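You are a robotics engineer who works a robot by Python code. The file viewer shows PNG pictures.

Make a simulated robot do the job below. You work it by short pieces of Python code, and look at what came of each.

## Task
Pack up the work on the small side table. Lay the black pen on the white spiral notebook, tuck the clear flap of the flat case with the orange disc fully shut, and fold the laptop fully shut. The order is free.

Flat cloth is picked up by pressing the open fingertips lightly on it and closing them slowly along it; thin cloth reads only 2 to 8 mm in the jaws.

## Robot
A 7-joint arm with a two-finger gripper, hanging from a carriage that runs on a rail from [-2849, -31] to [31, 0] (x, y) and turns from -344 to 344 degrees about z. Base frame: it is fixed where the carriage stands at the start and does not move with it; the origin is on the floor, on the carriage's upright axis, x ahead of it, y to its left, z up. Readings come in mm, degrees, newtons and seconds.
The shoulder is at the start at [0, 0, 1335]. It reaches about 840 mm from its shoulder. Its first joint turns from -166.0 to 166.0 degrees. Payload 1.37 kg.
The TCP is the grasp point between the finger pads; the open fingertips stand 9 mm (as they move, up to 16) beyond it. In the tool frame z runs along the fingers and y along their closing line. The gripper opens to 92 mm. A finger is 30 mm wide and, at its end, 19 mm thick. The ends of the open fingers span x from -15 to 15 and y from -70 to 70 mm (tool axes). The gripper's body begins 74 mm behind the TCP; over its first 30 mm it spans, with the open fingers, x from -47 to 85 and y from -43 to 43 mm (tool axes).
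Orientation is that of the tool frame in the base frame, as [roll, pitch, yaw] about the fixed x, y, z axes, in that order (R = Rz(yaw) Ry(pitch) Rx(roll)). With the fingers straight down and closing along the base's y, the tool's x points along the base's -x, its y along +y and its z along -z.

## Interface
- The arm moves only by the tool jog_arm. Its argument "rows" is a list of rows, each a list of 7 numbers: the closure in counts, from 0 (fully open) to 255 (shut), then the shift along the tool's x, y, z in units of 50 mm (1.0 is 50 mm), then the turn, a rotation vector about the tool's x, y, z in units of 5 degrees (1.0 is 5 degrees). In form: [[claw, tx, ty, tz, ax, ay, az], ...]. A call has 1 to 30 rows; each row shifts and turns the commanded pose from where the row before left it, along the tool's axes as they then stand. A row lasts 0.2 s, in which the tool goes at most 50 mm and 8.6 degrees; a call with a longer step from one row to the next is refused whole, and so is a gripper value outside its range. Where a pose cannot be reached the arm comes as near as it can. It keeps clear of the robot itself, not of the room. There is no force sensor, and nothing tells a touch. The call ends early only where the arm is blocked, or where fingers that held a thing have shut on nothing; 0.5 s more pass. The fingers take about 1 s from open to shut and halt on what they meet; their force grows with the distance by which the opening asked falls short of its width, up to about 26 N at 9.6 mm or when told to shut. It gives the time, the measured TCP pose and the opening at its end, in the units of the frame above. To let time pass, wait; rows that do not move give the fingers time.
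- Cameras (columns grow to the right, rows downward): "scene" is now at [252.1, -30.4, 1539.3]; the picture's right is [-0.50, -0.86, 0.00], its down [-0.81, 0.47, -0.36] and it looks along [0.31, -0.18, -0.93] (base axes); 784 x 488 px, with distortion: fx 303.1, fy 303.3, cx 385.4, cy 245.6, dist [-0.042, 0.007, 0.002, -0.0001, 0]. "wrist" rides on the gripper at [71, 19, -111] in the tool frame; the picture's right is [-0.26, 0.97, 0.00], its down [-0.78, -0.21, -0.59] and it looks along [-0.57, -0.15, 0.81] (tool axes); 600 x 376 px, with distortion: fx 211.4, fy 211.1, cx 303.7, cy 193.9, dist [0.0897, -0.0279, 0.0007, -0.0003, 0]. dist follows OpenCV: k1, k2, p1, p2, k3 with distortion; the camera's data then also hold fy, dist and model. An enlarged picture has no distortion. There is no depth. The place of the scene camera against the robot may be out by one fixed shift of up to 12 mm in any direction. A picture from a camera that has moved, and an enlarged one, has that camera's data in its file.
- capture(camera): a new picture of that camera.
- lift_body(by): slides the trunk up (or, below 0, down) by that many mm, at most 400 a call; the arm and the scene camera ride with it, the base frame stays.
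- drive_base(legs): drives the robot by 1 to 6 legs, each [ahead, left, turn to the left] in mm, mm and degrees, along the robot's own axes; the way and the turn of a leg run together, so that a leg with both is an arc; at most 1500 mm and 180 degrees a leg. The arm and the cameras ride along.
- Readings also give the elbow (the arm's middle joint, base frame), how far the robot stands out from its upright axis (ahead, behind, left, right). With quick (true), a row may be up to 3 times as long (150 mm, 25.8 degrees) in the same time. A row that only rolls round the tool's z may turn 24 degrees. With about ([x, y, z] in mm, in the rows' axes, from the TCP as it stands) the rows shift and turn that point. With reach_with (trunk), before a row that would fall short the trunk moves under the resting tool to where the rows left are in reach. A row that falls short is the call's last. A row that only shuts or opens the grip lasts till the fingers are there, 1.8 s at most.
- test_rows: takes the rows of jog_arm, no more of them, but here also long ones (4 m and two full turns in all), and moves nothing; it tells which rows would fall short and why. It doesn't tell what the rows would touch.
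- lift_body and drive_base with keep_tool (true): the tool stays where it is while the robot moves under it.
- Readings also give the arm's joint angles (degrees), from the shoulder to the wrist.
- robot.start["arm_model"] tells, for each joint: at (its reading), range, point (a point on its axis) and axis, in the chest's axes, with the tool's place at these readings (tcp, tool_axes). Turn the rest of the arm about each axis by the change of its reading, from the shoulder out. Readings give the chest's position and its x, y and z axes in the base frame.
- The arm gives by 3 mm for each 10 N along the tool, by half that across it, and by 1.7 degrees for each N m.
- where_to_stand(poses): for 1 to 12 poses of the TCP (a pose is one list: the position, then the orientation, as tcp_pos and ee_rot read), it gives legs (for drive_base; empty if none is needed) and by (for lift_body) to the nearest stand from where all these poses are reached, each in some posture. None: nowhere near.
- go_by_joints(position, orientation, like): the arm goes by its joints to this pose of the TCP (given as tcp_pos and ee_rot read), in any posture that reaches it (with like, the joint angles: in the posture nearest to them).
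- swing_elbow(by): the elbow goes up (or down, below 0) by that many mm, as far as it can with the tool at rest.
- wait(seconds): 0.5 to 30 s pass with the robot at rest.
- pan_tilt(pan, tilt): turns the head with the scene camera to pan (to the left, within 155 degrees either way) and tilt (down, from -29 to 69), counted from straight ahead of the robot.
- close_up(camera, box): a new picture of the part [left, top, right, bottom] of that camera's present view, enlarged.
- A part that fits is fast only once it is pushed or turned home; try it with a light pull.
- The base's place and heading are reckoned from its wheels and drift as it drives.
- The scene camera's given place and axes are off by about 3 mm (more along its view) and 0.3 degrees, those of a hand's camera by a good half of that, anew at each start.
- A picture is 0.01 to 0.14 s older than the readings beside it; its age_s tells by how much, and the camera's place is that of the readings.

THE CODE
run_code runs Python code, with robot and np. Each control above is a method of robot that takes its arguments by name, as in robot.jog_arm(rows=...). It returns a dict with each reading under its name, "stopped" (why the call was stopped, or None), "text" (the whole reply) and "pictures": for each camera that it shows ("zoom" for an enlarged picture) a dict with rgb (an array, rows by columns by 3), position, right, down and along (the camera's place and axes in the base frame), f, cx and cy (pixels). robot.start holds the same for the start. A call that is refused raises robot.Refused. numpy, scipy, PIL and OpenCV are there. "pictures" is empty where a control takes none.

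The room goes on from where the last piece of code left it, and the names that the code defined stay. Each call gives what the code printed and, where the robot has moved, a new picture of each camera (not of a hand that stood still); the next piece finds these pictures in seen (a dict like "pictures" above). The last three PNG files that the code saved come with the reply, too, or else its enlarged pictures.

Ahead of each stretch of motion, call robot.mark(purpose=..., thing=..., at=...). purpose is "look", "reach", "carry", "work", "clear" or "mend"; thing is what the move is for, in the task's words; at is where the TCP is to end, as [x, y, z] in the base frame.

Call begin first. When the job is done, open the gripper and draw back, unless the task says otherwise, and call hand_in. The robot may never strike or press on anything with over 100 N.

Request:
begin()

```text
The code runs in /workdir/runs/start0.
t: 0.0
tcp_pos: [365.6, -7.9, 1029.4]
ee_rot: [179.9, 0.0, 180.0]
finger_gap: 91.6
joint angles: [-8.4, -28.3, 92.4, 51.1, 0.0, -115.2, 8.4]
elbow: [79.5, 12.2, 1159.4]
trunk travel left (down, up): [-374.0, 286.0]
robot x, y, heading: [-2.1, 2.3, 0.2]
stands out: [412.0, 145.0, 95.0, 130.0]
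chest position: [-0.3, 0.5, 1335.6]
chest axes: [[1.0, 0.0, 0.0], [0.0, 1.0, 0.0], [0.0, 0.0, 1.0]]
head pan, tilt: [-30.2, 68.8]
at 0 s; pictures: scene, wrist
```

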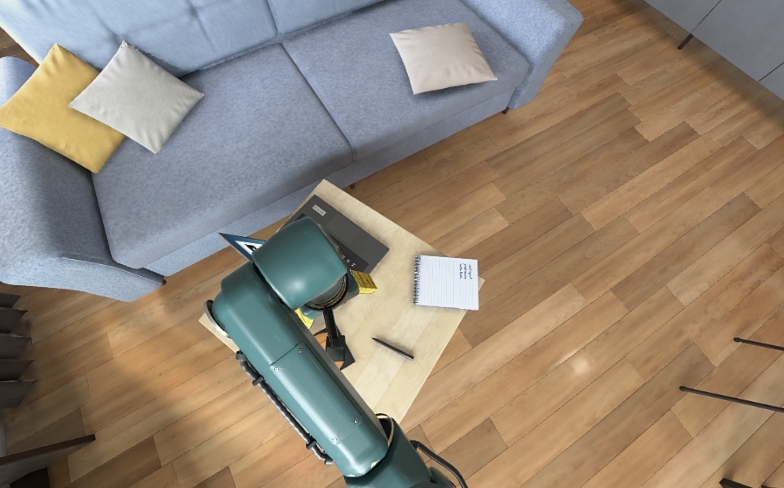

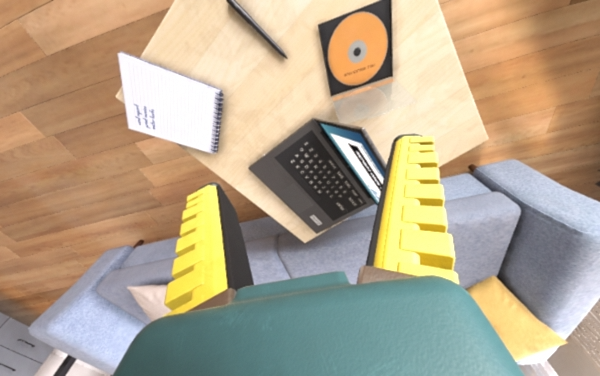

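```python
import json
s=robot.start
print(s.keys())
print(s['arm_model'])
for k,v in s['pictures'].items():
    print(k,{a:b for a,b in v.items() if a!='rgb'})
from PIL import Image
def save(p,name):
    Image.fromarray(p['rgb']).save(name)
r=robot.close_up(camera='wrist',box=[300,0,440,130]); print({a:b for a,b in r['pictures']['zoom'].items() if a!='rgb'}, r['pictures']['zoom']['rgb'].shape); z1=r['pictures']['zoom']; save(z1,'z1.png')
r=robot.close_up(camera='wrist',box=[230,100,410,250]); z2=r['pictures']['zoom']; save(z2,'z2.png')
r=robot.close_up(camera='scene',box=[190,170,500,430]); z3=r['pictures']['zoom']; save(z3,'z3.png')
```

```text
dict_keys(['stopped', 'text', 't', 'tcp_pos', 'ee_rot', 'finger_gap', 'joint angles', 'elbow', 'trunk travel left (down, up)', 'robot x, y, heading', 'stands out', 'chest position', 'chest axes', 'head pan, tilt', 'pictures', 'arm_model'])
{'at': [-8.43, -28.28, 92.36, 51.08, 0.0, -115.17, 8.43], 'range': [[-164.0, 164.0], [-66.0, 124.0], [-26.0, 95.0], [2.0, 147.0], [-164.0, 164.0], [-115.0, 115.0], [-172.0, 172.0]], 'point': [[0.0, 0.0, 98.3], [0.0, 0.0, 0.0], [-73.1, -10.8, -137.3], [80.8, 12.0, -173.9], [179.0, 26.5, -166.0], [365.1, -6.9, -81.8], [365.1, -7.0, -151.8]], 'axis': [[0.0, 0.0, -1.0], [0.1466, -0.9892, 0.0], [0.1466, -0.9892, 0.0], [0.1466, -0.9892, 0.0], [0.8953, 0.1327, 0.4252], [0.1465, -0.9892, 0.0], [-0.0001, -0.0001, -1.0]], 'slides': [False, False, False, False, False, False, False], 'tcp': [365.1, -7.0, -304.7], 'tool_axes': [[-1.0, 0.0, 0.0001], [0.0, 1.0, -0.0001], [-0.0001, -0.0001, -1.0]]}
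scene {'position': array([ 252.1,  -30.4, 1539.3]), 'right': array([-0.5034, -0.8641,  0.    ]), 'down': array([-0.8053,  0.4692, -0.3624]), 'along': array([ 0.3131, -0.1824, -0.932 ]), 'f': 303.1, 'cx': 385.4, 'cy': 245.6, 'fy': 303.3, 'dist': array([-0.042 ,  0.007 ,  0.002 , -0.0001,  0.    ]), 'model': 'radial', 'age_s': 0.115}
wrist {'position': array([ 293.8,   11.5, 1139.4]), 'right': array([ 2.613e-01,  9.653e-01, -1.000e-04]), 'down': array([ 0.7791, -0.2108,  0.5903]), 'along': array([ 0.5698, -0.1543, -0.8071]), 'f': 211.4, 'cx': 303.7, 'cy': 193.9, 'fy': 211.1, 'dist': array([ 0.0897, -0.0279,  0.0007, -0.0003,  0.    ]), 'model': 'radial', 'age_s': 0.119}
{'position': array([ 293.8,   11.5, 1139.4]), 'right': array([ 2.613e-01,  9.653e-01, -1.000e-04]), 'down': array([ 0.7791, -0.2108,  0.5903]), 'along': array([ 0.5698, -0.1543, -0.8071]), 'f': 647.2, 'cx': 104.0, 'cy': 565.8, 'age_s': 0.119} (377, 600, 3)
at 0 s; pictures: z1.png, z2.png, z3.png
```

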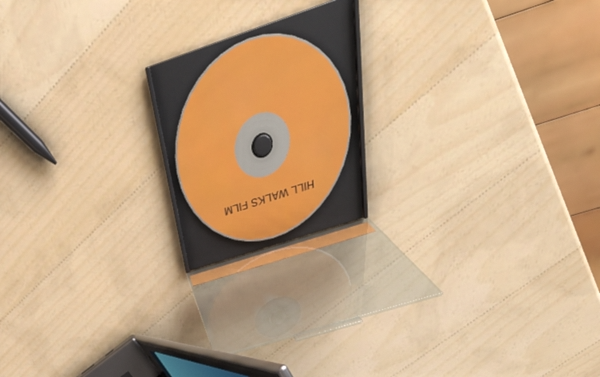

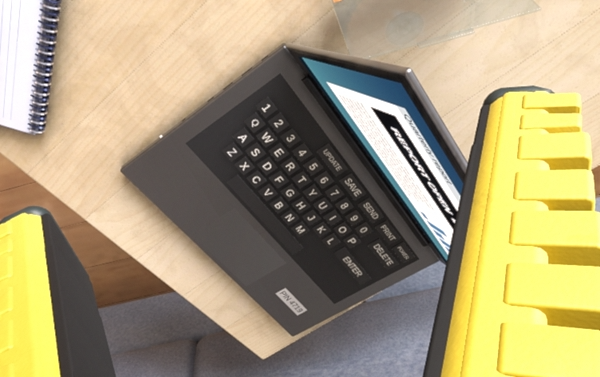

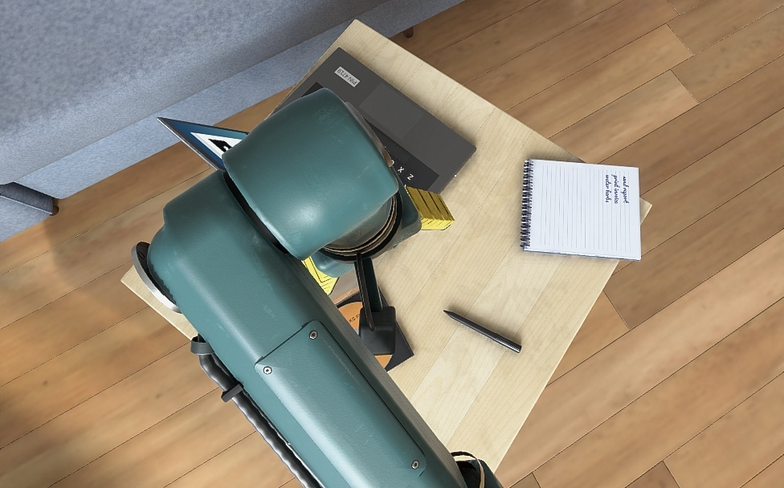

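```python
import cv2
from scipy.spatial.transform import Rotation as Rot
def ray(p,u,v):
    if 'dist' in p:
        K=np.array([[p['f'],0,p['cx']],[0,p['fy'],p['cy']],[0,0,1]])
        x,y=cv2.undistortPoints(np.array([[[u,v]]],float),K,np.array(p['dist'],float))[0,0]
    else:
        x=(u-p['cx'])/p['f']; y=(v-p['cy'])/p['f']
    d=np.array(p['along'])+x*np.array(p['right'])+y*np.array(p['down'])
    return np.array(p['position'],float), d/np.linalg.norm(d)
def onz(p,u,v,z):
    o,d=ray(p,u,v); return o+d*(z-o[2])/d[2]
def tri(*obs):
    A=np.zeros((3,3));b=np.zeros(3);rs=[ray(*o) for o in obs]
    for o,d in rs:
        M=np.eye(3)-np.outer(d,d);A+=M;b+=M@o
    X=np.linalg.solve(A,b)
    return X.round(1),[round(float(np.linalg.norm(np.cross(X-o,d))),1) for o,d in rs]
def proj(p,X):
    X=np.atleast_2d(np.array(X,float))-np.array(p['position'])
    c=np.stack([X@np.array(p['right']),X@np.array(p['down']),X@np.array(p['along'])],1)
    if 'dist' in p:
        K=np.array([[p['f'],0,p['cx']],[0,p['fy'],p['cy']],[0,0,1]])
        return cv2.projectPoints(c,np.zeros(3),np.zeros(3),K,np.array(p['dist'],float))[0][:,0]
    return np.stack([c[:,0]/c[:,2]*p['f']+p['cx'],c[:,1]/c[:,2]*p['f']+p['cy']],1)
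def zoom(cam,box,name=None):
    z=robot.close_up(camera=cam,box=box)['pictures']['zoom']
    if name: save(z,name)
    return z
np.set_printoptions(suppress=True,precision=2)
S0=s['pictures']['scene'];W0=s['pictures']['wrist']
a1=zoom('scene',[360,240,500,370],'a1.png')
a2=zoom('wrist',[100,0,310,165],'a2.png')
a3=zoom('scene',[270,170,410,290],'a3.png')
```

```text
at 0 s; pictures: a1.png, a2.png, a3.png
```

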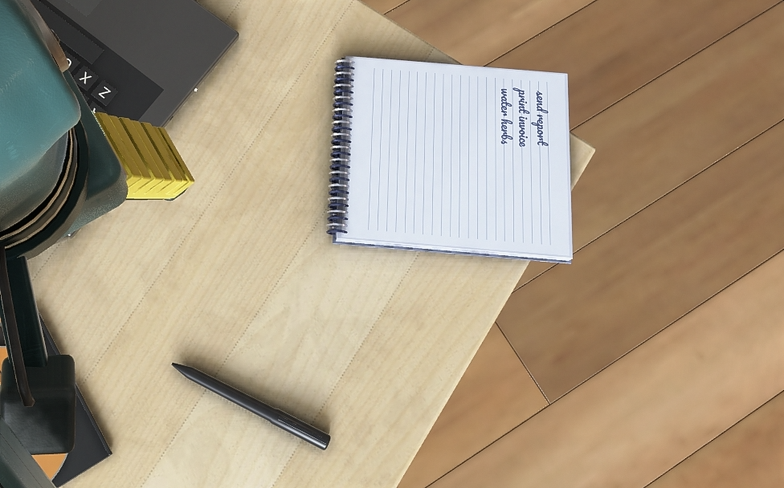

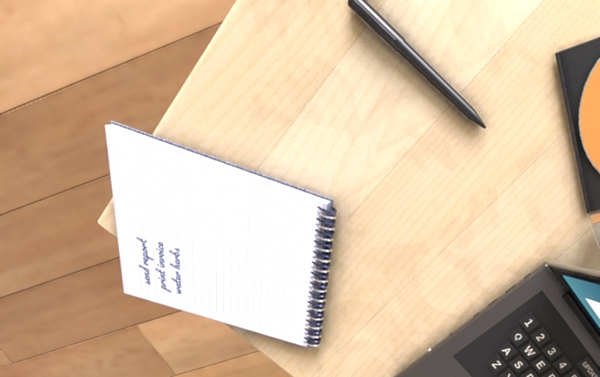

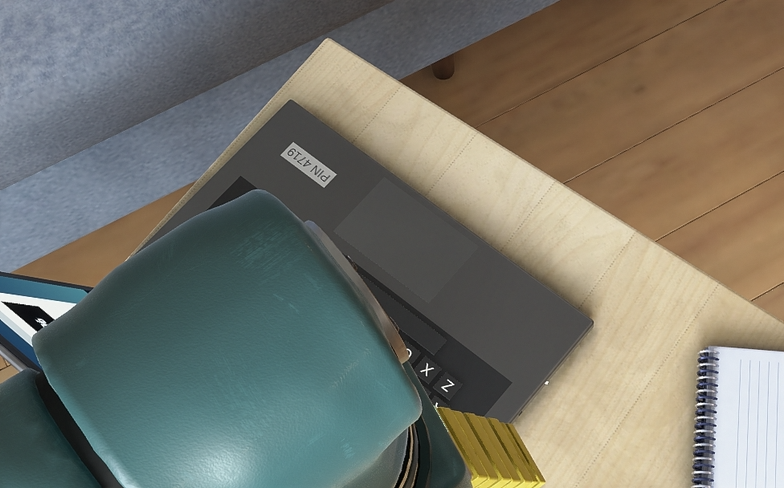

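```python
print('pen tip',tri((a1,172,364),(a2,485,127)))
print('pen end',tri((a1,328,442),(a2,352,0)))
print('nb corner near',tri((a1,572,260),(a2,106,124)))
print('nb corner far',tri((a1,568,73),(a2,124,292)))
print('nb spiral near',tri((a1,336,239),(a2,331,201)))
print('table corner',tri((a1,595,150),(a2,98,221)))
print('table corner far',tri((a3,328,38),(z2,263,359)))
print('lap corner near',tri((a3,594,321),(z2,121,169)))
print('lap corner far',tri((a3,290,99),(z2,292,336)))
print('case corner',tri((a1,112,453),(z1,146,68)))
print('Z key',tri((a3,448,385),(z2,233,154)))
```

```text
pen tip (array([324.3, -28.7, 666.6]), [4.7, 4.7])
pen end (array([ 221.3, -101.6,  643.1]), [3.1, 3.1])
nb corner near (array([ 237.5, -346.7,  624.6]), [3.1, 3.1])
nb corner far (array([ 367.9, -443.7,  615.6]), [3.4, 3.4])
nb spiral near (array([ 347.5, -195.9,  603.6]), [4.9, 4.9])
table corner (array([ 301.9, -425.7,  606.8]), [3.3, 3.3])
table corner far (array([ 920.8, -154.1,  579.4]), [0.4, 0.4])
lap corner near (array([ 552.3, -225. ,  586.5]), [3.6, 3.6])
lap corner far (array([874. , -96.4, 587.9]), [0.5, 0.5])
case corner (array([290.7,  30.5, 772.7]), [1.6, 1.6])
Z key (array([567.2, -93.6, 583.5]), [1.7, 1.7])
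at 0 s; pictures: none, as the robot has not moved
```

```python
for z in (560,580,600):
    print('z',z)
    for n,o1,o2 in [('pen tip',(a1,172,364),(a2,485,127)),('pen end',(a1,328,442),(a2,352,0)),('nb near',(a1,572,260),(a2,106,124)),('nb far',(a1,568,73),(a2,124,292)),('nb sp near',(a1,336,239),(a2,331,201)),('tab corner',(a1,595,150),(a2,98,221)),('tab far',(a3,328,38),(z2,263,359)),('lap near',(a3,594,321),(z2,121,169)),('lap far',(a3,290,99),(z2,292,336)),('case',(a1,112,453),(z1,146,68))]:
        print('  ',n,onz(*o1,z),onz(*o2,z),onz(*o1,z)-onz(*o2,z))
for n,uv in [('c1',(146,68)),('c2',(186,272)),('c3',(367,218)),('c4',(358,-8))]:
    print(n,onz(z1,*uv,580))
print(onz(z2,285,47,590), onz(z2,443,262,590))
```

```text
z 560
   pen tip [338.01 -30.48 560.  ] [325.73 -35.58 560.  ] [12.28  5.11  0.  ]
   pen end [ 220.98 -110.38  560.  ] [ 206.42 -118.27  560.  ] [14.56  7.89  0.  ]
   nb near [ 239.61 -370.04  560.  ] [ 227.11 -390.43  560.  ] [12.5  20.39  0.  ]
   nb far [ 378.52 -468.71  560.  ] [ 371.9  -491.67  560.  ] [ 6.62 22.96  0.  ]
   nb sp near [ 357.15 -204.13  560.  ] [ 346.59 -212.14  560.  ] [10.56  8.01  0.  ]
   tab corner [ 307.86 -446.15  560.  ] [ 299.04 -463.43  560.  ] [ 8.82 17.28 -0.  ]
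   tab far [ 934.17 -156.94  560.  ] [ 942.75 -159.53  560.  ] [-8.58  2.58  0.  ]
   lap near [ 563.92 -228.57  560.  ] [ 561.34 -237.98  560.  ] [ 2.59  9.41 -0.  ]
   lap far [892.45 -97.83 560.  ] [ 903.11 -102.36  560.  ] [-10.66   4.53   0.  ]
   case [302.09  45.44 560.  ] [288.06  43.88 560.  ] [14.03  1.56  0.  ]
z 580
   pen tip [336.26 -30.47 580.  ] [324.63 -33.96 580.  ] [11.62  3.48  0.  ]
   pen end [ 221.62 -108.75  580.  ] [ 209.44 -113.79  580.  ] [12.18  5.04  0.  ]
   nb near [ 239.87 -363.1   580.  ] [ 229.41 -376.55  580.  ] [10.45 13.45  0.  ]
   nb far [ 375.94 -459.76  580.  ] [ 369.2 -474.3  580. ] [ 6.73 14.54  0.  ]
   nb sp near [ 355.   -200.58  580.  ] [ 344.77 -204.42  580.  ] [10.23  3.84  0.  ]
   tab corner [ 306.72 -437.66  580.  ] [ 298.86 -447.03  580.  ] [7.86 9.37 0.  ]
   tab far [ 920.24 -154.36  580.  ] [ 920.35 -153.62  580.  ] [-0.11 -0.74  0.  ]
   lap near [ 557.55 -224.53  580.  ] [ 552.1  -229.37  580.  ] [5.45 4.85 0.  ]
   lap far [879.37 -96.45 580.  ] [882.08 -98.43 580.  ] [-2.7   1.98  0.  ]
   case [301.07  43.89 580.  ] [288.26  42.76 580.  ] [12.81  1.13  0.  ]
z 600
   pen tip [334.5  -30.47 600.  ] [323.53 -32.33 600.  ] [10.97  1.86  0.  ]
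   pen end [ 222.25 -107.11  600.  ] [ 212.46 -109.31  600.  ] [9.8 2.2 0. ]
   nb near [ 240.12 -356.17  600.  ] [ 231.72 -362.68  600.  ] [8.41 6.51 0.  ]
   nb far [ 373.35 -450.81  600.  ] [ 366.51 -456.93  600.  ] [6.85 6.12 0.  ]
   nb sp near [ 352.86 -197.03  600.  ] [ 342.95 -196.7   600.  ] [ 9.91 -0.33  0.  ]
   tab corner [ 305.58 -429.17  600.  ] [ 298.68 -430.64  600.  ] [6.9  1.47 0.  ]
   tab far [ 906.31 -151.78  600.  ] [ 897.95 -147.72  600.  ] [ 8.36 -4.05  0.  ]
   lap near [ 551.19 -220.48  600.  ] [ 542.87 -220.76  600.  ] [8.32 0.28 0.  ]
   lap far [866.3  -95.08 600.  ] [861.05 -94.5  600.  ] [ 5.25 -0.58  0.  ]
   case [300.04  42.34 600.  ] [288.46  41.65 600.  ] [11.59  0.7   0.  ]
c1 [288.26  42.76 580.  ]
c2 [423.48  44.64 580.  ]
c3 [421.81 186.25 580.  ]
c4 [286.07 184.49 580.  ]
[461.19  -7.92 590.  ] [787.08 127.35 590.  ]
at 0 s; pictures: none, as the robot has not moved
```

```python
from scipy.spatial.transform import Slerp
last=dict(s)
def cur():
    return np.array(last['tcp_pos'],float), Rot.from_euler('xyz',last['ee_rot'],degrees=True)
def down(yaw): return Rot.from_euler('xyz',[180,0,180+yaw],degrees=True)
def rows_from(seq,p0=None,R0=None):
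    if p0 is None: p0,R0=cur()
    rows=[]
    for p,R,c in seq:
        d=R0.inv().apply(np.array(p,float)-p0)/50
        a=(R0.inv()*R).as_rotvec(degrees=True)/5
        rows.append([float(c),*map(float,d),*map(float,a)])
        p0,R0=np.array(p,float),R
    return rows
def line(p0,R0,p1,R1,c0,c1,step=40,ang=7,ease=True):
    p0=np.array(p0,float);p1=np.array(p1,float)
    L=np.linalg.norm(p1-p0);A=(R0.inv()*R1).magnitude()*180/np.pi
    k=1.3 if ease else 1
    n=max(1,int(np.ceil(k*max(L/step,A/ang))))
    sl=Slerp([0,1],Rot.concatenate([R0,R1]))
    out=[]
    for i in range(1,n+1):
        t=i/n
        if ease: t=0.5*t+0.5*(3*t*t-2*t**3)
        t=min(t,1)
        out.append((p0+(p1-p0)*t,sl(t),round(c0+(c1-c0)*t)))
    return out
def run(seq,**k):
    global last
    rows=rows_from(seq)
    for i in range(0,len(rows),30):
        r=robot.jog_arm(rows=rows[i:i+30],**k); last=r
        if r['stopped']: break
    print({k:r[k] for k in ['stopped','t','tcp_pos','ee_rot','finger_gap','joint angles','elbow','chest position']})
    return r
def test(seq):
    rows=rows_from(seq)
    r=robot.test_rows(rows=rows); print(r['text']); return r
p0,R0=cur()
test([([268,-71,740],down(34.5),100),([268,-71,610],down(34.5),100),([268,-71,680],down(34.5),100),([360,-315,680],down(34.5),100),([360,-315,620],down(34.5),100)])
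```

```text
would fall short: row 4, 5 (row 4: the arm is stretched; short by 50.0 mm and 0.0 degrees; the last pose is in reach with the trunk moved by -200.0 mm; with reach_with the robot looks for a place from which the rows are in reach)
at 0 s; pictures: scene, wrist
```

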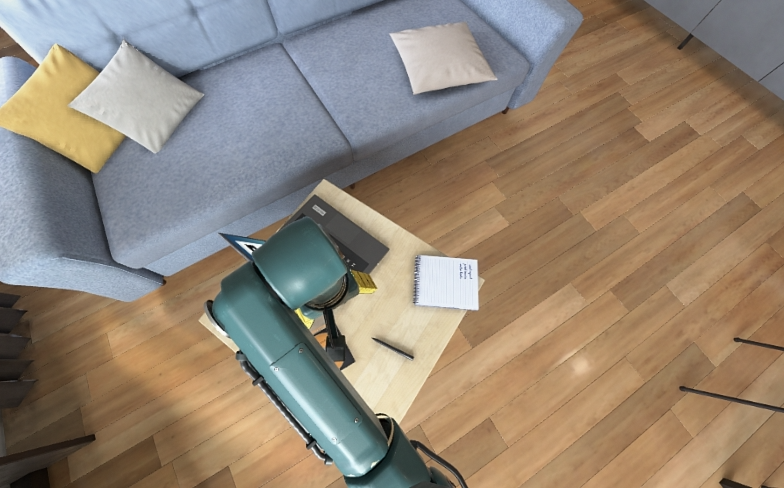

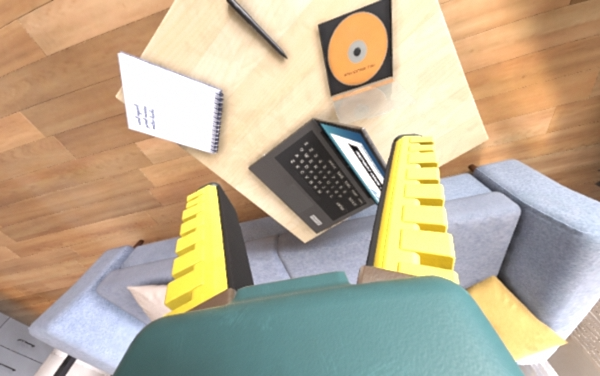

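```python
def onplane(p,u,v,P,n):
    o,d=ray(p,u,v); n=np.array(n,float); return o+d*((np.array(P)-o)@n)/(d@n)
A=onz(z2,121,169,612);B=onz(z2,292,336,612);H=onz(z2,285,47,612)
h=(B-A)/np.linalg.norm(B-A);print(A,B,H,h,np.linalg.norm(B-A),np.linalg.norm(H-A))
T=onplane(z2,409,70,H,h);print('lid top near',T,np.linalg.norm(T-H))
T2=onplane(z3,158,118,B+[9,0,0],h);print('lid top far',T2)
for uv in [(442,294),(215,355)]:
    print(onplane(z1,*uv,[0,180,0] if uv[0]>300 else [0,43,0],[0,1,0]))
test([([268,-71,980],down(34.5),100),([268,-71,860],down(34.5),100),([268,-71,920],down(34.5),100),([360,-315,920],down(34.5),100),([360,-315,870],down(34.5),100)])
print(robot.where_to_stand(poses=[[268,-71,605,180,0,214.5],[360,-315,615,180,0,214.5],[300,110,610,180,0,180]])['text'])
```

```text
[ 537.33 -215.59  612.  ] [848.43 -92.14 612.  ] [454.49  -7.14 612.  ] [0.93 0.37 0.  ] 334.7011745215921 224.31232842600596
lid top near [424.19  69.2  819.28] 222.95595406252323
lid top far [745.44 190.06 820.95]
[439.51 180.   733.85]
[436.03  43.   745.48]
every row is in reach
legs: []
by: -300.0
at 0 s; pictures: scene, wrist
```

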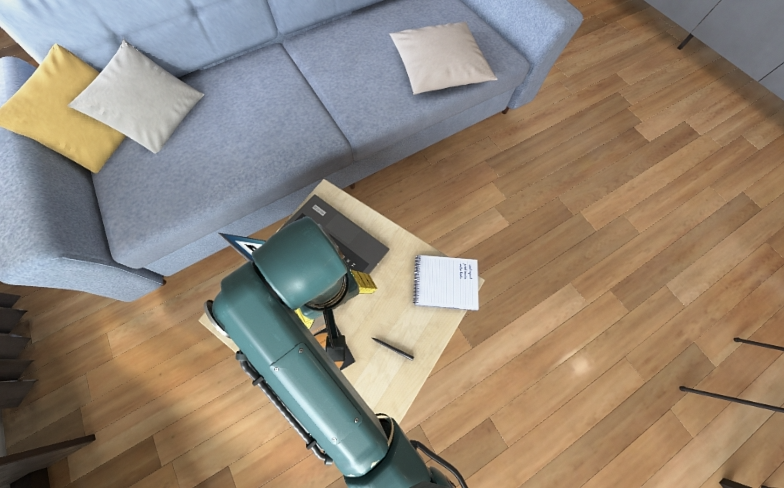

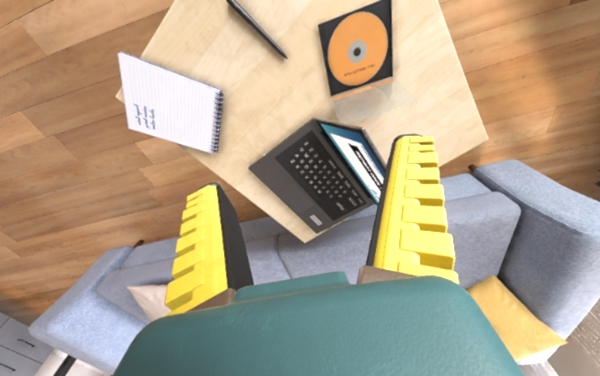

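```python
robot.mark(purpose='reach',thing='black pen',at=[268,-71,730])
p0,R0=cur()
r=run(line(p0,R0,[268,-71,990],down(34.5),0,120))
P1=r['pictures']
print(P1.keys())
```

```text
{'stopped': None, 't': 1.8, 'tcp_pos': [269.3, -70.6, 991.8], 'ee_rot': [-179.9, -0.1, -145.4], 'finger_gap': 49.5, 'joint angles': [2.1, -57.8, 92.8, 75.5, -0.1, -110.5, -36.7], 'elbow': [-13.8, 0.7, 1145.9], 'chest position': [-0.5, 0.5, 1335.6]}
dict_keys([])
at 2 s; pictures: scene, wrist
```

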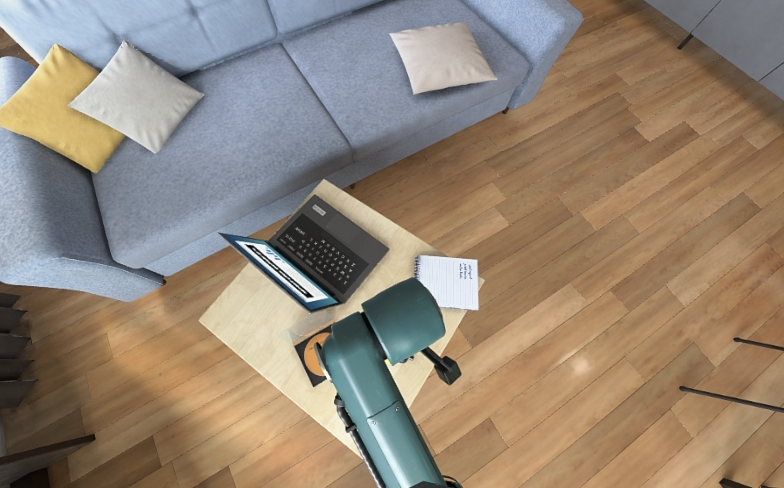

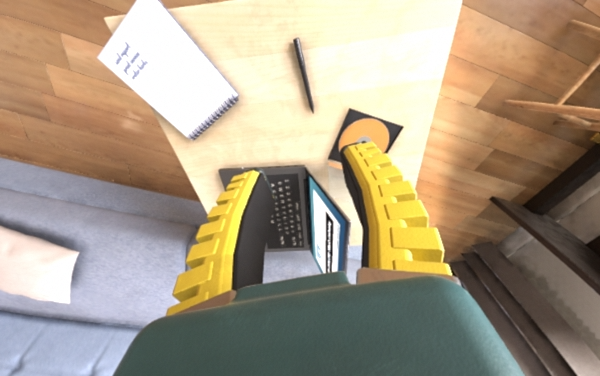

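```python
S1=seen['scene'];W1=seen['wrist']
b1=zoom('scene',[200,180,420,400],'b1.png')
b2=zoom('wrist',[260,25,420,175],'b2.png')
b3=zoom('scene',[260,280,370,390],'b3.png')
```

```text
at 2 s; pictures: b1.png, b2.png, b3.png
```

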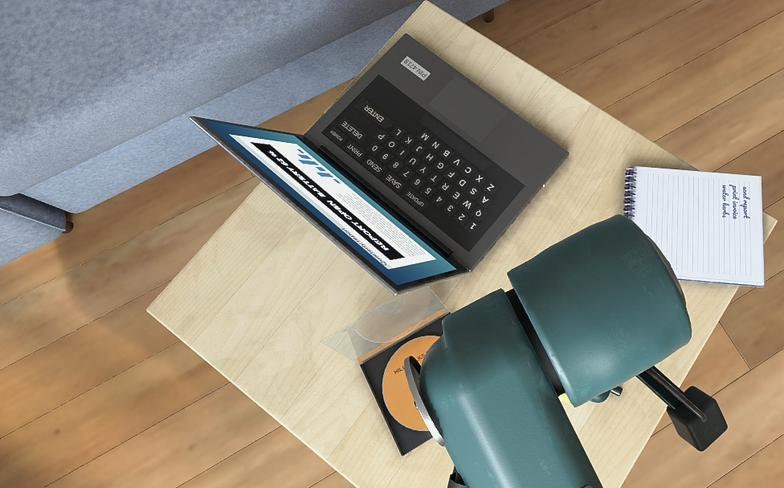

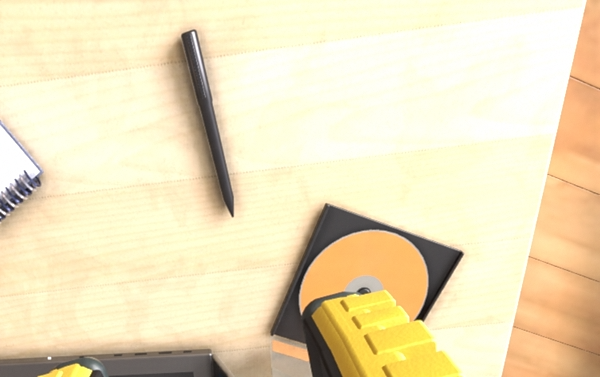

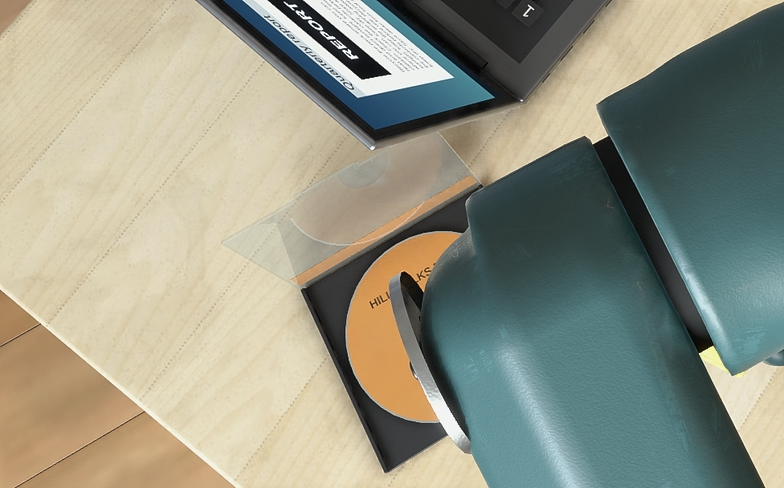

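```python
print('pen tip',tri((b2,233,217),(a2,485,127)))
print('pen end',tri((b2,189,32),(a2,352,0)))
print('case c1',tri((b2,327,204),(z1,146,68)))
print('case c2',tri((b2,271,335),(z1,186,272)))
print('table corner',tri((W1,103.5,17.5),(a2,98,221)))
print('nb far',tri((W1,97.5,58),(a2,124,292)))
print('nb sp',tri((b2,40,172),(a2,331,201)))
print('flap corner',tri((b3,222,243),(z1,442,294)))
print('lid corner',tri((b3,373,149),(z2,409,70)))
```

```text
pen tip (array([322.8, -31.4, 608. ]), [0.4, 0.4])
pen end (array([ 211.9, -108.4,  601.1]), [0.9, 0.9])
case c1 (array([287.8,  42.2, 600.4]), [0.9, 0.9])
case c2 (array([416.2,  43.6, 608.3]), [1.0, 1.0])
table corner (array([ 299.2, -430.1,  602.2]), [1.1, 1.1])
nb far (array([ 363.6, -437.1,  623.5]), [0.4, 0.4])
nb sp (array([ 342.6, -195.2,  604. ]), [0.1, 0.1])
flap corner (array([454.6, 190.3, 702.7]), [4.7, 4.7])
lid corner (array([448.1,  78. , 761.5]), [1.7, 1.7])
at 2 s; pictures: none, as the robot has not moved
```

```python
robot.mark(purpose='reach',thing='black pen',at=[269,-71,702])
r=robot.lift_body(by=-290); last=r; print(r['text'])
```

```text
t: 5.7
tcp_pos: [269.4, -70.3, 701.8]
ee_rot: [-179.9, -0.2, -145.6]
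finger_gap: 49.5
joint angles: [2.0, -52.2, 85.1, 80.7, -0.2, -113.6, -36.5]
elbow: [-7.4, 0.2, 839.5]
trunk travel left (down, up): [-84.0, 576.0]
robot x, y, heading: [-2.1, 2.3, 0.2]
stands out: [317.0, 193.0, 95.0, 130.0]
chest position: [-0.6, 0.3, 1048.4]
chest axes: [[1.0, 0.0, 0.0], [0.0, 1.0, 0.0], [0.0, 0.0, 1.0]]
head pan, tilt: [-30.2, 68.8]
at 6 s; pictures: scene, wrist
```

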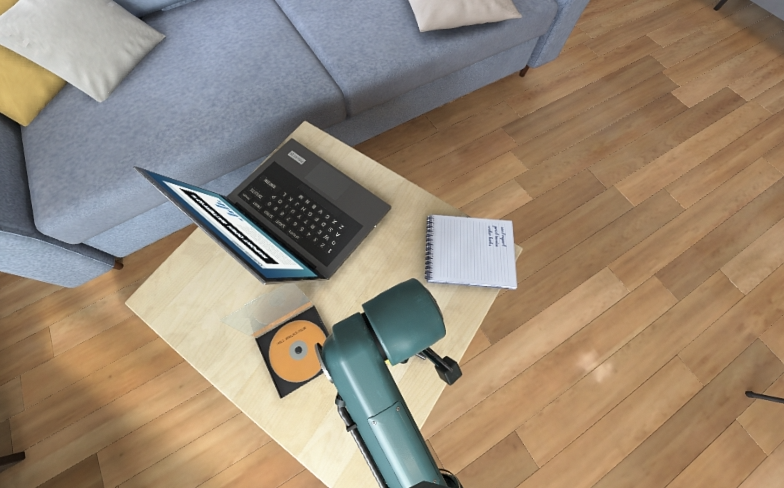

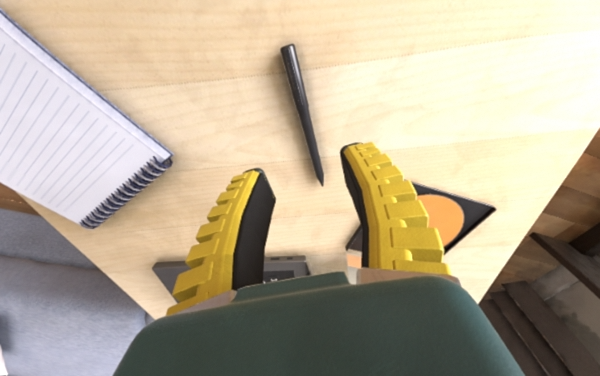

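```python
S2=seen['scene'];W2=seen['wrist']
c1=zoom('wrist',[230,35,380,195],'c1.png')
c2=zoom('wrist',[330,150,520,280],'c2.png')
c3=zoom('wrist',[130,200,380,300],'c3.png')
```

```text
at 6 s; pictures: c1.png, c2.png, c3.png
```

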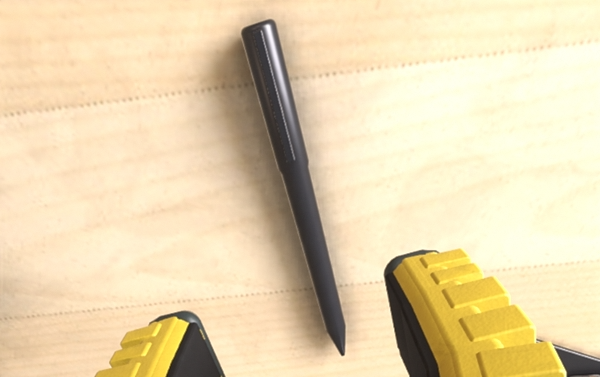

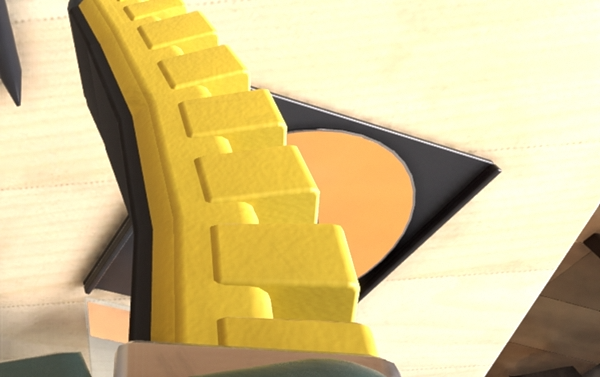

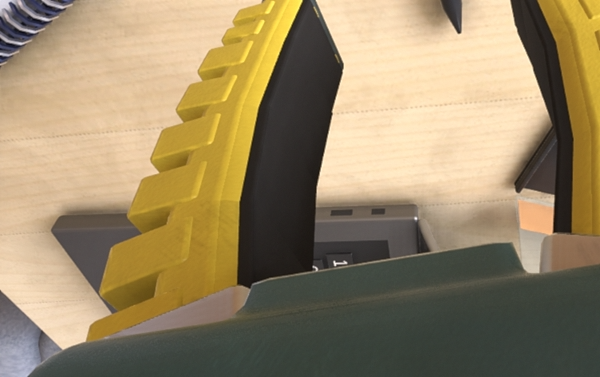

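```python
c4=zoom('scene',[210,265,350,405],'c4.png')
c5=zoom('scene',[120,115,400,300],'c5.png')
c6=zoom('scene',[410,200,530,300],'c6.png')
```

```text
at 6 s; pictures: c4.png, c5.png, c6.png
```

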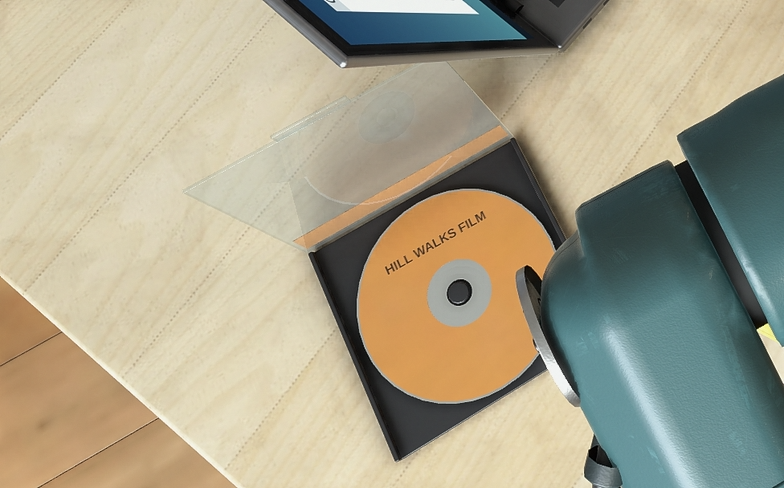

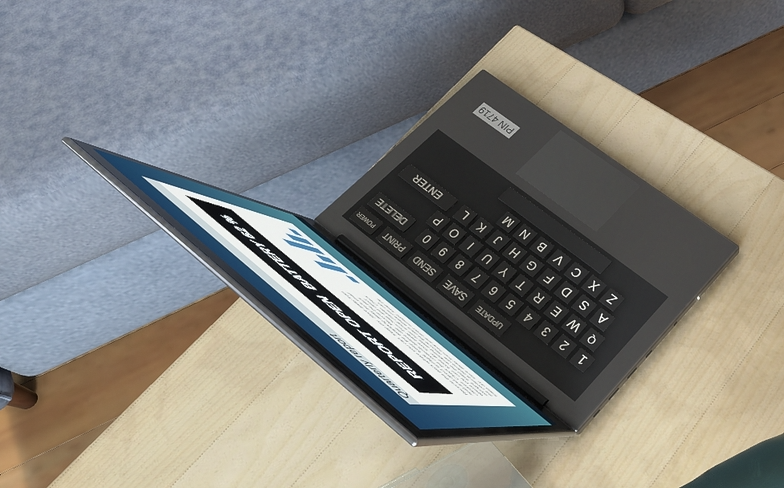

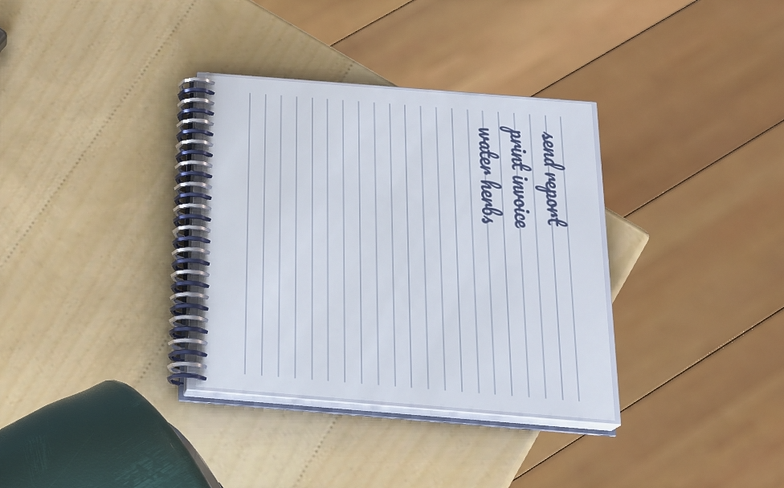

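```python
print('pen tip',tri((b2,233,217),(a2,485,127),(c1,343,356)))
print('pen end',tri((b2,189,32),(a2,352,0),(c1,257,24)))
print('case c4',tri((b2,463,252),(c2,498,166)))
print('case c2',tri((b2,271,335),(z1,186,272),(c2,84,285)))
print('lap near',tri((c3,52,230),(z2,121,169)))
print('nb sp',tri((b2,40,172),(a2,331,201),(W2,171,155)))
d1=zoom('wrist',[0,60,200,240],'d1.png')
d2=zoom('wrist',[270,35,320,115],'d2.png')
```

```text
pen tip (array([322.3, -30.9, 609. ]), [0.4, 1.0, 1.3])
pen end (array([ 211.3, -107.8,  600.3]), [0.1, 1.8, 1.8])
case c4 (array([282.6, 173.8, 608.4]), [0.0, 0.0])
case c2 (array([417.5,  44.9, 602.7]), [0.9, 1.8, 1.3])
lap near (array([ 535.7, -213.8,  615.5]), [0.2, 0.2])
nb sp (array([ 343.2, -195.9,  600.7]), [0.4, 0.6, 0.6])
at 6 s; pictures: d1.png, d2.png
```

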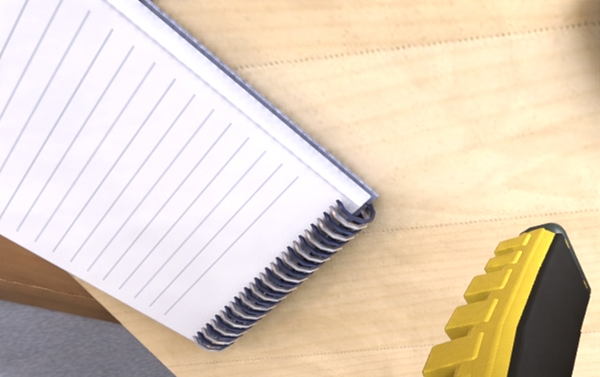

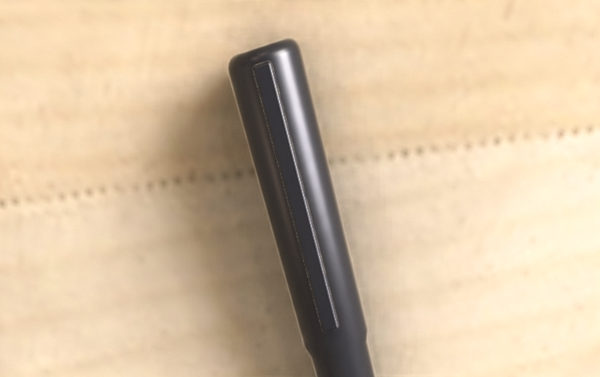

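```python
def ortho(p,x0,x1,y0,y1,z,res=1.0):
    xs=np.arange(x1,x0,-res);ys=np.arange(y1,y0,-res)
    X,Y=np.meshgrid(xs,ys,indexing='ij')
    uv=proj(p,np.stack([X.ravel(),Y.ravel(),np.full(X.size,z)],1)).reshape(*X.shape,2).astype(np.float32)
    return cv2.remap(p['rgb'],uv[...,0],uv[...,1],cv2.INTER_LINEAR)
def hp(im):
    g=im[...,2].astype(np.float32); return cv2.GaussianBlur(g,(0,0),1.2)-cv2.GaussianBlur(g,(0,0),6)
for name,pa,pb,box in [('d1-a2',d1,a2,(250,390,-175,-110)),('c1-b2',c1,b2,(215,310,-20,20)),('c1-b2 L',c1,b2,(250,320,-150,-95)),('W2-W1',W2,W1,(190,280,-20,160)),('W2-W0',W2,W0,(200,300,-220,-135))]:
    sc=[]
    for z in range(586,614):
        a=hp(ortho(pa,*box,z))[4:-4,4:-4];b=hp(ortho(pb,*box,z))[4:-4,4:-4]
        sc.append((round(float((a*b).sum()/np.sqrt((a*a).sum()*(b*b).sum())),2),z))
    print(name,sorted(sc)[::-1][:4])
print('line ends',tri((d1,297,177),(c6,245,374)), tri((d1,166,315),(c6,251,93)))
print(np.linalg.norm(onz(d2,229,68,604)-onz(d2,299,48,604)),np.linalg.norm(onz(d2,316,376,604)-onz(d2,371,360,604)))
from scipy.optimize import least_squares
tracks={
'pentip':[('w',b2,233,217),('w',a2,485,127),('w',c1,343,356),('s',a1,172,364)],
'tabc':[('w',W1,103.5,17.5),('w',a2,98,221),('s',a1,595,150),('s',c6,649,236)],
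'tabfar':[('s',a3,328,38),('w',z2,263,359),('s',c5,516,25)],
'lapnear':[('s',a3,594,321),('w',z2,121,169),('w',c3,52,230),('s',c5,739,247)],
'lapfar':[('s',a3,290,99),('w',z2,292,336),('s',c5,483,69)],
'Z':[('s',a3,448,385),('w',z2,233,154),('s',c5,612,298)],
'hub':[('w',z1,262,145),('s',c4,459,292)],
'casec4':[('w',b2,463,252),('w',c2,498,166),('s',c4,396,461),('s',b3,385,472)],
'casec3':[('w',z1,367,218),('s',c4,308,253),('s',b3,301,290)],
'casec2':[('w',z1,186,272),('w',b2,271,335),('w',c2,85,291),('s',c4,515,138)],
'flap':[('w',z1,442,294),('s',b3,222,243),('s',c4,183,191)],
'lidn':[('w',z2,409,70),('s',b3,373,148),('s',c4,343,65),('s',c5,414,444)],
'lidf':[('s',b1,190,117),('s',c5,62,138)],
'l1':[('w',d1,297,177),('s',c6,245,374),('s',a1,369,229)],
'l2':[('w',d1,166,315),('s',c6,251,93),('s',a1,374,69)],
'nbn':[('s',a1,572,259),('w',a2,105,125),('s',c6,621,423)],
'nbf':[('s',a1,568,73),('w',a2,124,292),('s',c6,596,102),('w',W1,97.5,58)],
'led':[('s',a3,546.5,383),('w',z2,161,136),('s',c5,698,298),('w',b2,49,358),('w',a2,429.5,349)],
}
def corr(kind,p,x):
    q=dict(p);M=np.stack([p['right'],p['down'],p['along']],1)
    if kind=='s':
        q['position']=np.array(p['position'])+x[0:3];M=M@Rot.from_rotvec(x[3:6],degrees=True).as_matrix()
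    else:
        q['position']=np.array(p['position'])+M@x[6:9];M=M@Rot.from_rotvec(x[9:12],degrees=True).as_matrix()
    q['right'],q['down'],q['along']=M.T
    return q
def ba():
    global cal,PT
    names=list(tracks)
    X0=np.concatenate([tri(*[o[1:] for o in tracks[n]])[0] for n in names])
    def f(x):
        r=[x[0:3]/7,x[3:6]/0.25,x[6:9]/1.5,x[9:12]/0.17]
        for i,n in enumerate(names):
            X=x[12+3*i:15+3*i]
            for k,p,u,v in tracks[n]:
                e=(proj(corr(k,p,x),X)[0]-[u,v])/p['f']
                r.append(e/(0.0012 if k=='s' else 0.003))
        return np.concatenate(r)
    sol=least_squares(f,np.concatenate([np.zeros(12),X0]),loss='soft_l1')
    cal=sol.x[:12];PT={n:sol.x[12+3*i:15+3*i] for i,n in enumerate(names)}
    sd=np.sqrt(np.diag(np.linalg.inv(sol.jac.T@sol.jac)))
    print('cal',cal,'cost',sol.cost)
    for i,n in enumerate(names): print(n,PT[n],sd[12+3*i:15+3*i])
ba()
```

```text
d1-a2 [(0.21, 599), (0.2, 600), (0.2, 598), (0.19, 601)]
c1-b2 [(0.19, 613), (0.19, 612), (0.19, 611), (0.18, 610)]
c1-b2 L [(0.92, 599), (0.92, 598), (0.91, 600), (0.91, 597)]
W2-W1 [(0.38, 608), (0.38, 607), (0.38, 606), (0.38, 605)]
W2-W0 [(0.19, 601), (0.18, 605), (0.18, 604), (0.18, 603)]
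line ends (array([ 344.3, -227.8,  601.4]), [2.2, 2.2]) (array([ 460.3, -306.9,  607.2]), [1.0, 1.0])
11.932552505340361 10.947368056731005
cal [-9.04 -0.46 -0.58 -0.09 -0.01 -0.34 -1.42  0.05 -0.    0.07 -0.04  0.29] cost 11.919447614641713
pentip [322.19 -31.46 608.82] [1.4  1.38 2.58]
tabc [ 296.58 -428.87  603.24] [1.61 3.33 5.88]
tabfar [ 892.45 -148.42  602.56] [5.73 2.68 6.33]
lapnear [ 535.77 -216.48  614.17] [1.64 1.42 2.23]
lapfar [844.49 -92.48 614.43] [5.38 2.36 6.23]
Z [544.85 -89.49 621.02] [4.24 1.74 9.52]
hub [350.33 109.08 607.18] [ 3.9  5.4 24.2]
casec4 [285.68 176.36 605.74] [1.79 1.73 2.23]
casec3 [414.63 177.23 609.62] [ 3.18  3.36 10.56]
casec2 [415.85  42.45 607.74] [1.58 1.47 2.34]
flap [437.65 177.65 738.14] [2.77 2.51 6.05]
lidn [421.11  66.93 826.13] [2.54 1.59 5.6 ]
lidf [728.22 189.94 827.68] [3.33 2.21 3.2 ]
l1 [ 334.06 -222.85  614.16] [1.4  1.39 2.47]
l2 [ 449.25 -302.03  614.15] [1.59 1.46 2.11]
nbn [ 232.04 -353.04  615.73] [1.49 3.01 5.9 ]
nbf [ 362.54 -443.34  615.59] [1.79 3.7  5.86]
led [ 510.13 -158.51  611.78] [2.45 1.62 5.86]
at 6 s; pictures: none, as the robot has not moved
```

```python
e1=zoom('wrist',[220,130,400,220],'e1.png')
p,R=cur()
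from PIL import ImageDraw
def overlay(z,pts,name,col=(255,0,0)):
    im=Image.fromarray(z['rgb']);d=ImageDraw.Draw(im)
    for u,v in proj(z,pts): d.ellipse([u-2,v-2,u+2,v+2],fill=col)
    im.save(name)
pts=[p+R.apply([x,y,zz]) for x in (-15,0,15) for y in (-24.75,24.75) for zz in (0,9,16)]
overlay(e1,pts,'e1o.png')
```

```text
at 6 s; pictures: e1.png, e1o.png
```

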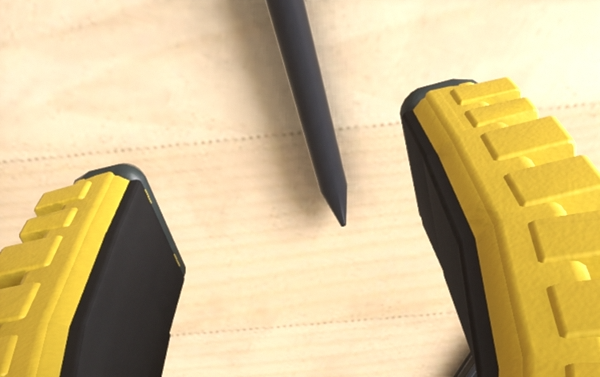

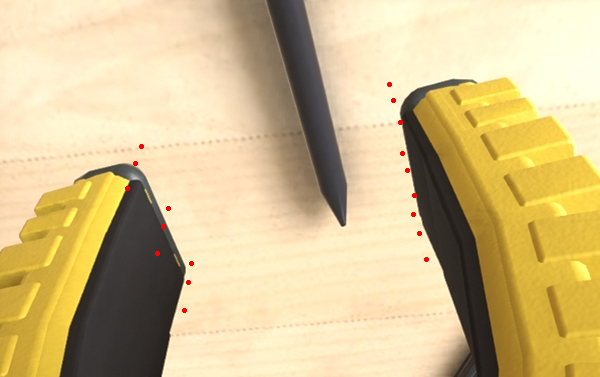

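```python
q=corr('w',c1,cal)
t_=onz(q,343,356,606);e_=onz(q,257,24,606);print(t_,e_,onz(c1,343,356,606),onz(c1,257,24,606))
m=0.48*t_+0.52*e_;yaw=np.degrees(np.arctan2(*(t_-e_)[1::-1]));print(m,yaw)
G=np.array([m[0],m[1],615.5])
robot.mark(purpose='reach',thing='black pen',at=G.tolist())
p0,R0=cur()
r=run(line(p0,R0,G,down(yaw),120,165,step=25))
```

```text
[323.79 -30.33 606.  ] [ 209.97 -107.02  606.  ] [323.45 -28.81 606.  ] [ 209.92 -106.03  606.  ]
[264.61 -70.21 606.  ] 33.96942824418915
{'stopped': None, 't': 7.2, 'tcp_pos': [264.1, -70.1, 615.8], 'ee_rot': [-179.8, 0.1, -146.1], 'finger_gap': 33.1, 'joint angles': [1.7, -51.7, 75.5, 76.3, -0.2, -100.0, -35.6], 'elbow': [-30.2, 2.2, 825.4], 'chest position': [-0.7, 0.3, 1048.4]}
at 7 s; pictures: scene, wrist
```

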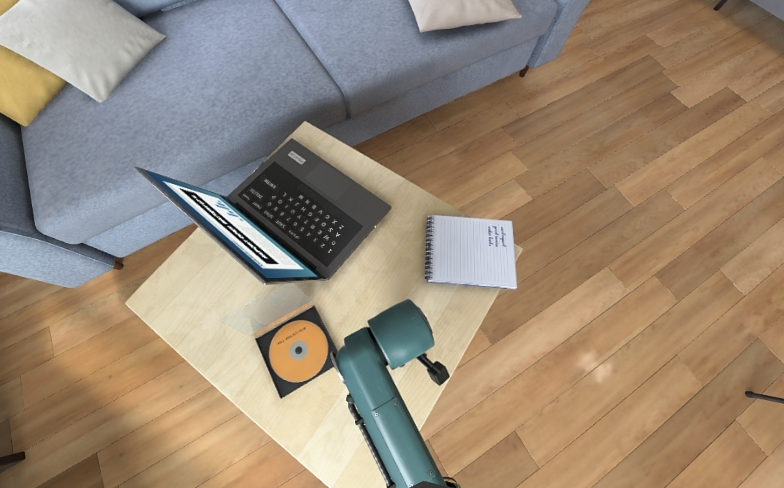

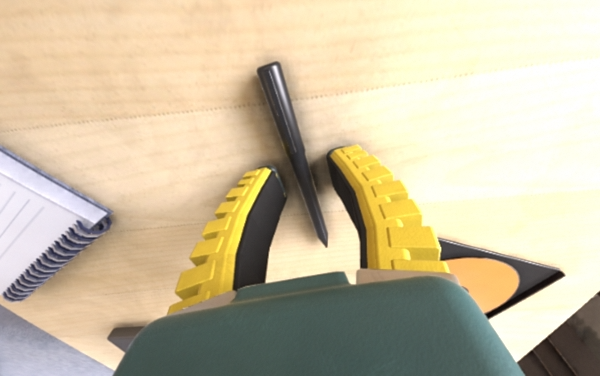

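```python
S3=seen['scene'];W3=seen['wrist']
f1=zoom('wrist',[220,50,400,260],'f1.png')
f2=zoom('scene',[210,265,350,405],'f2.png')
f3=zoom('wrist',[420,210,590,330],'f3.png')
for name,pa,pb,box in [('L',c1,f1,(225,262,-150,-112)),('R',c1,f1,(185,230,-70,-20)),('W3-W2',W2,W3,(240,290,-200,-130)),('W3-W2 R',W2,W3,(140,215,-50,50))]:
    sc=[]
    for z in range(586,614):
        a=hp(ortho(corr('w',pa,cal),*box,z,.5))[4:-4,4:-4];b=hp(ortho(corr('w',pb,cal),*box,z,.5))[4:-4,4:-4]
        sc.append((round(float((a*b).sum()/np.sqrt((a*a).sum()*(b*b).sum())),2),z))
    print(name,sorted(sc)[::-1][:4])
```

```text
L [(0.83, 609), (0.83, 608), (0.83, 607), (0.82, 606)]
R [(0.23, 613), (0.21, 612), (0.21, 611), (0.2, 610)]
W3-W2 [(0.79, 608), (0.79, 607), (0.78, 609), (0.78, 606)]
W3-W2 R [(-0.19, 613), (-0.19, 612), (-0.19, 611), (-0.19, 610)]
at 7 s; pictures: f1.png, f2.png, f3.png
```

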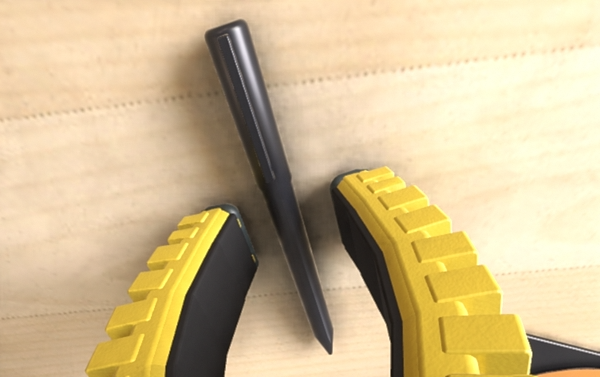

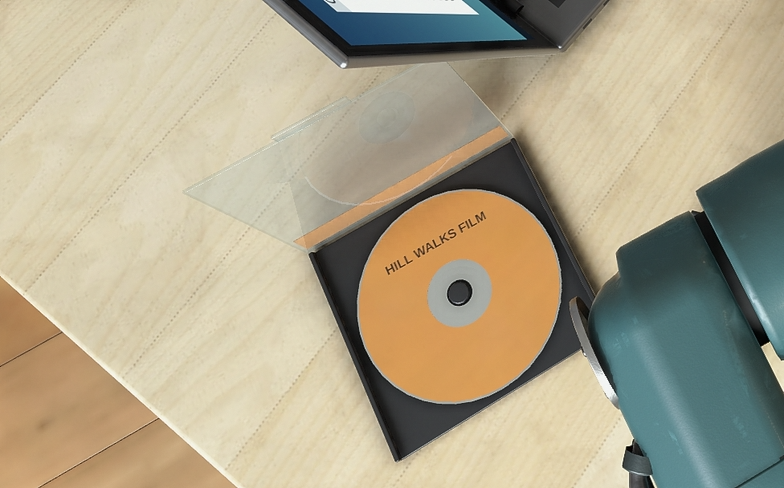

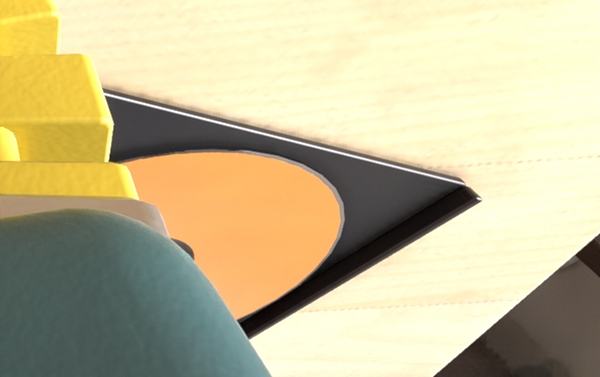

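```python
tracks['pentip'].append(('w',f1,331,354))
tracks['casec4']=[('w',b2,464,253),('w',c2,501,170),('w',f3,482,199),('s',c4,394,461),('s',b3,384,472)]
g1=zoom('wrist',[0,150,130,310],'g1.png')
ba()
```

```text
cal [-8.85 -0.5  -0.82 -0.09 -0.   -0.31 -1.79  0.28  0.14  0.08 -0.01  0.34] cost 13.12180816256653
pentip [322.31 -31.19 608.74] [1.39 1.33 1.84]
tabc [ 296.55 -428.88  602.9 ] [1.59 3.36 5.95]
tabfar [ 892.61 -148.8   602.33] [5.72 2.66 6.33]
lapnear [ 535.8  -216.63  614.06] [1.63 1.43 2.23]
lapfar [844.65 -92.83 614.24] [5.38 2.34 6.24]
Z [545.05 -89.65 620.76] [4.25 1.75 9.56]
hub [350.66 109.11 606.78] [ 3.92  5.42 24.21]
casec4 [286.32 176.03 609.22] [1.76 1.59 1.7 ]
casec3 [415.   177.2  609.34] [ 3.18  3.35 10.53]
casec2 [416.08  42.32 607.81] [1.58 1.48 2.35]
flap [438.02 177.57 737.92] [2.77 2.5  6.04]
lidn [421.41  66.83 825.86] [2.54 1.59 5.61]
lidf [728.63 189.66 827.42] [3.33 2.19 3.19]
l1 [ 334.07 -222.8   614.34] [1.39 1.41 2.48]
l2 [ 449.23 -302.09  614.07] [1.57 1.48 2.12]
nbn [ 232.05 -352.98  615.44] [1.47 3.03 5.94]
nbf [ 362.53 -443.49  615.07] [1.76 3.7  5.85]
led [ 510.26 -158.62  611.58] [2.45 1.62 5.87]
at 7 s; pictures: g1.png
```

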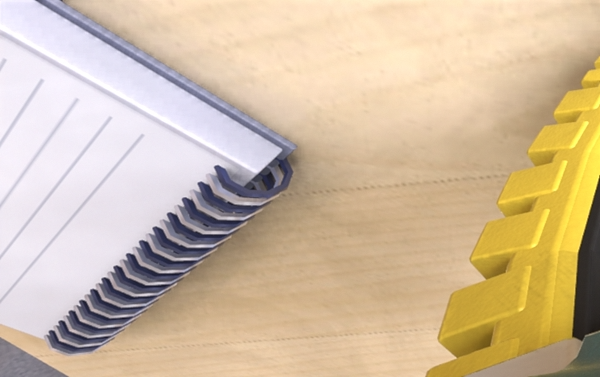

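```python
print(tri((corr('w',g1,cal),297,147),(corr('w',d1,cal),380,196)), tri((corr('w',g1,cal),143,134),(corr('w',d1,cal),297,177)))
robot.mark(purpose='reach',thing='black pen',at=G.tolist())
r=robot.jog_arm(rows=[[255,0,0,0,0,0,0]]);last=r;print(r['text'])
```

```text
(array([ 341.3, -193. ,  600.2]), [0.3, 0.3]) (array([ 336.5, -224.6,  611.2]), [0.5, 0.5])
t: 7.9
tcp_pos: [263.8, -68.6, 618.0]
ee_rot: [-179.8, 0.1, -146.1]
finger_gap: 4.0
joint angles: [1.6, -51.8, 75.6, 76.5, -0.2, -100.2, -35.6]
elbow: [-27.2, 0.2, 824.1]
joints allow a turn about the tool's z of: [200.0, -130.0]
trunk travel left (down, up): [-84.0, 576.0]
robot x, y, heading: [-2.1, 2.3, 0.2]
stands out: [316.0, 192.0, 95.0, 130.0]
chest position: [-0.7, 0.3, 1048.5]
chest axes: [[1.0, 0.0, -0.0001], [0.0, 1.0, 0.0], [0.0001, 0.0, 1.0]]
head pan, tilt: [-30.2, 68.8]
at 8 s; pictures: scene, wrist
```

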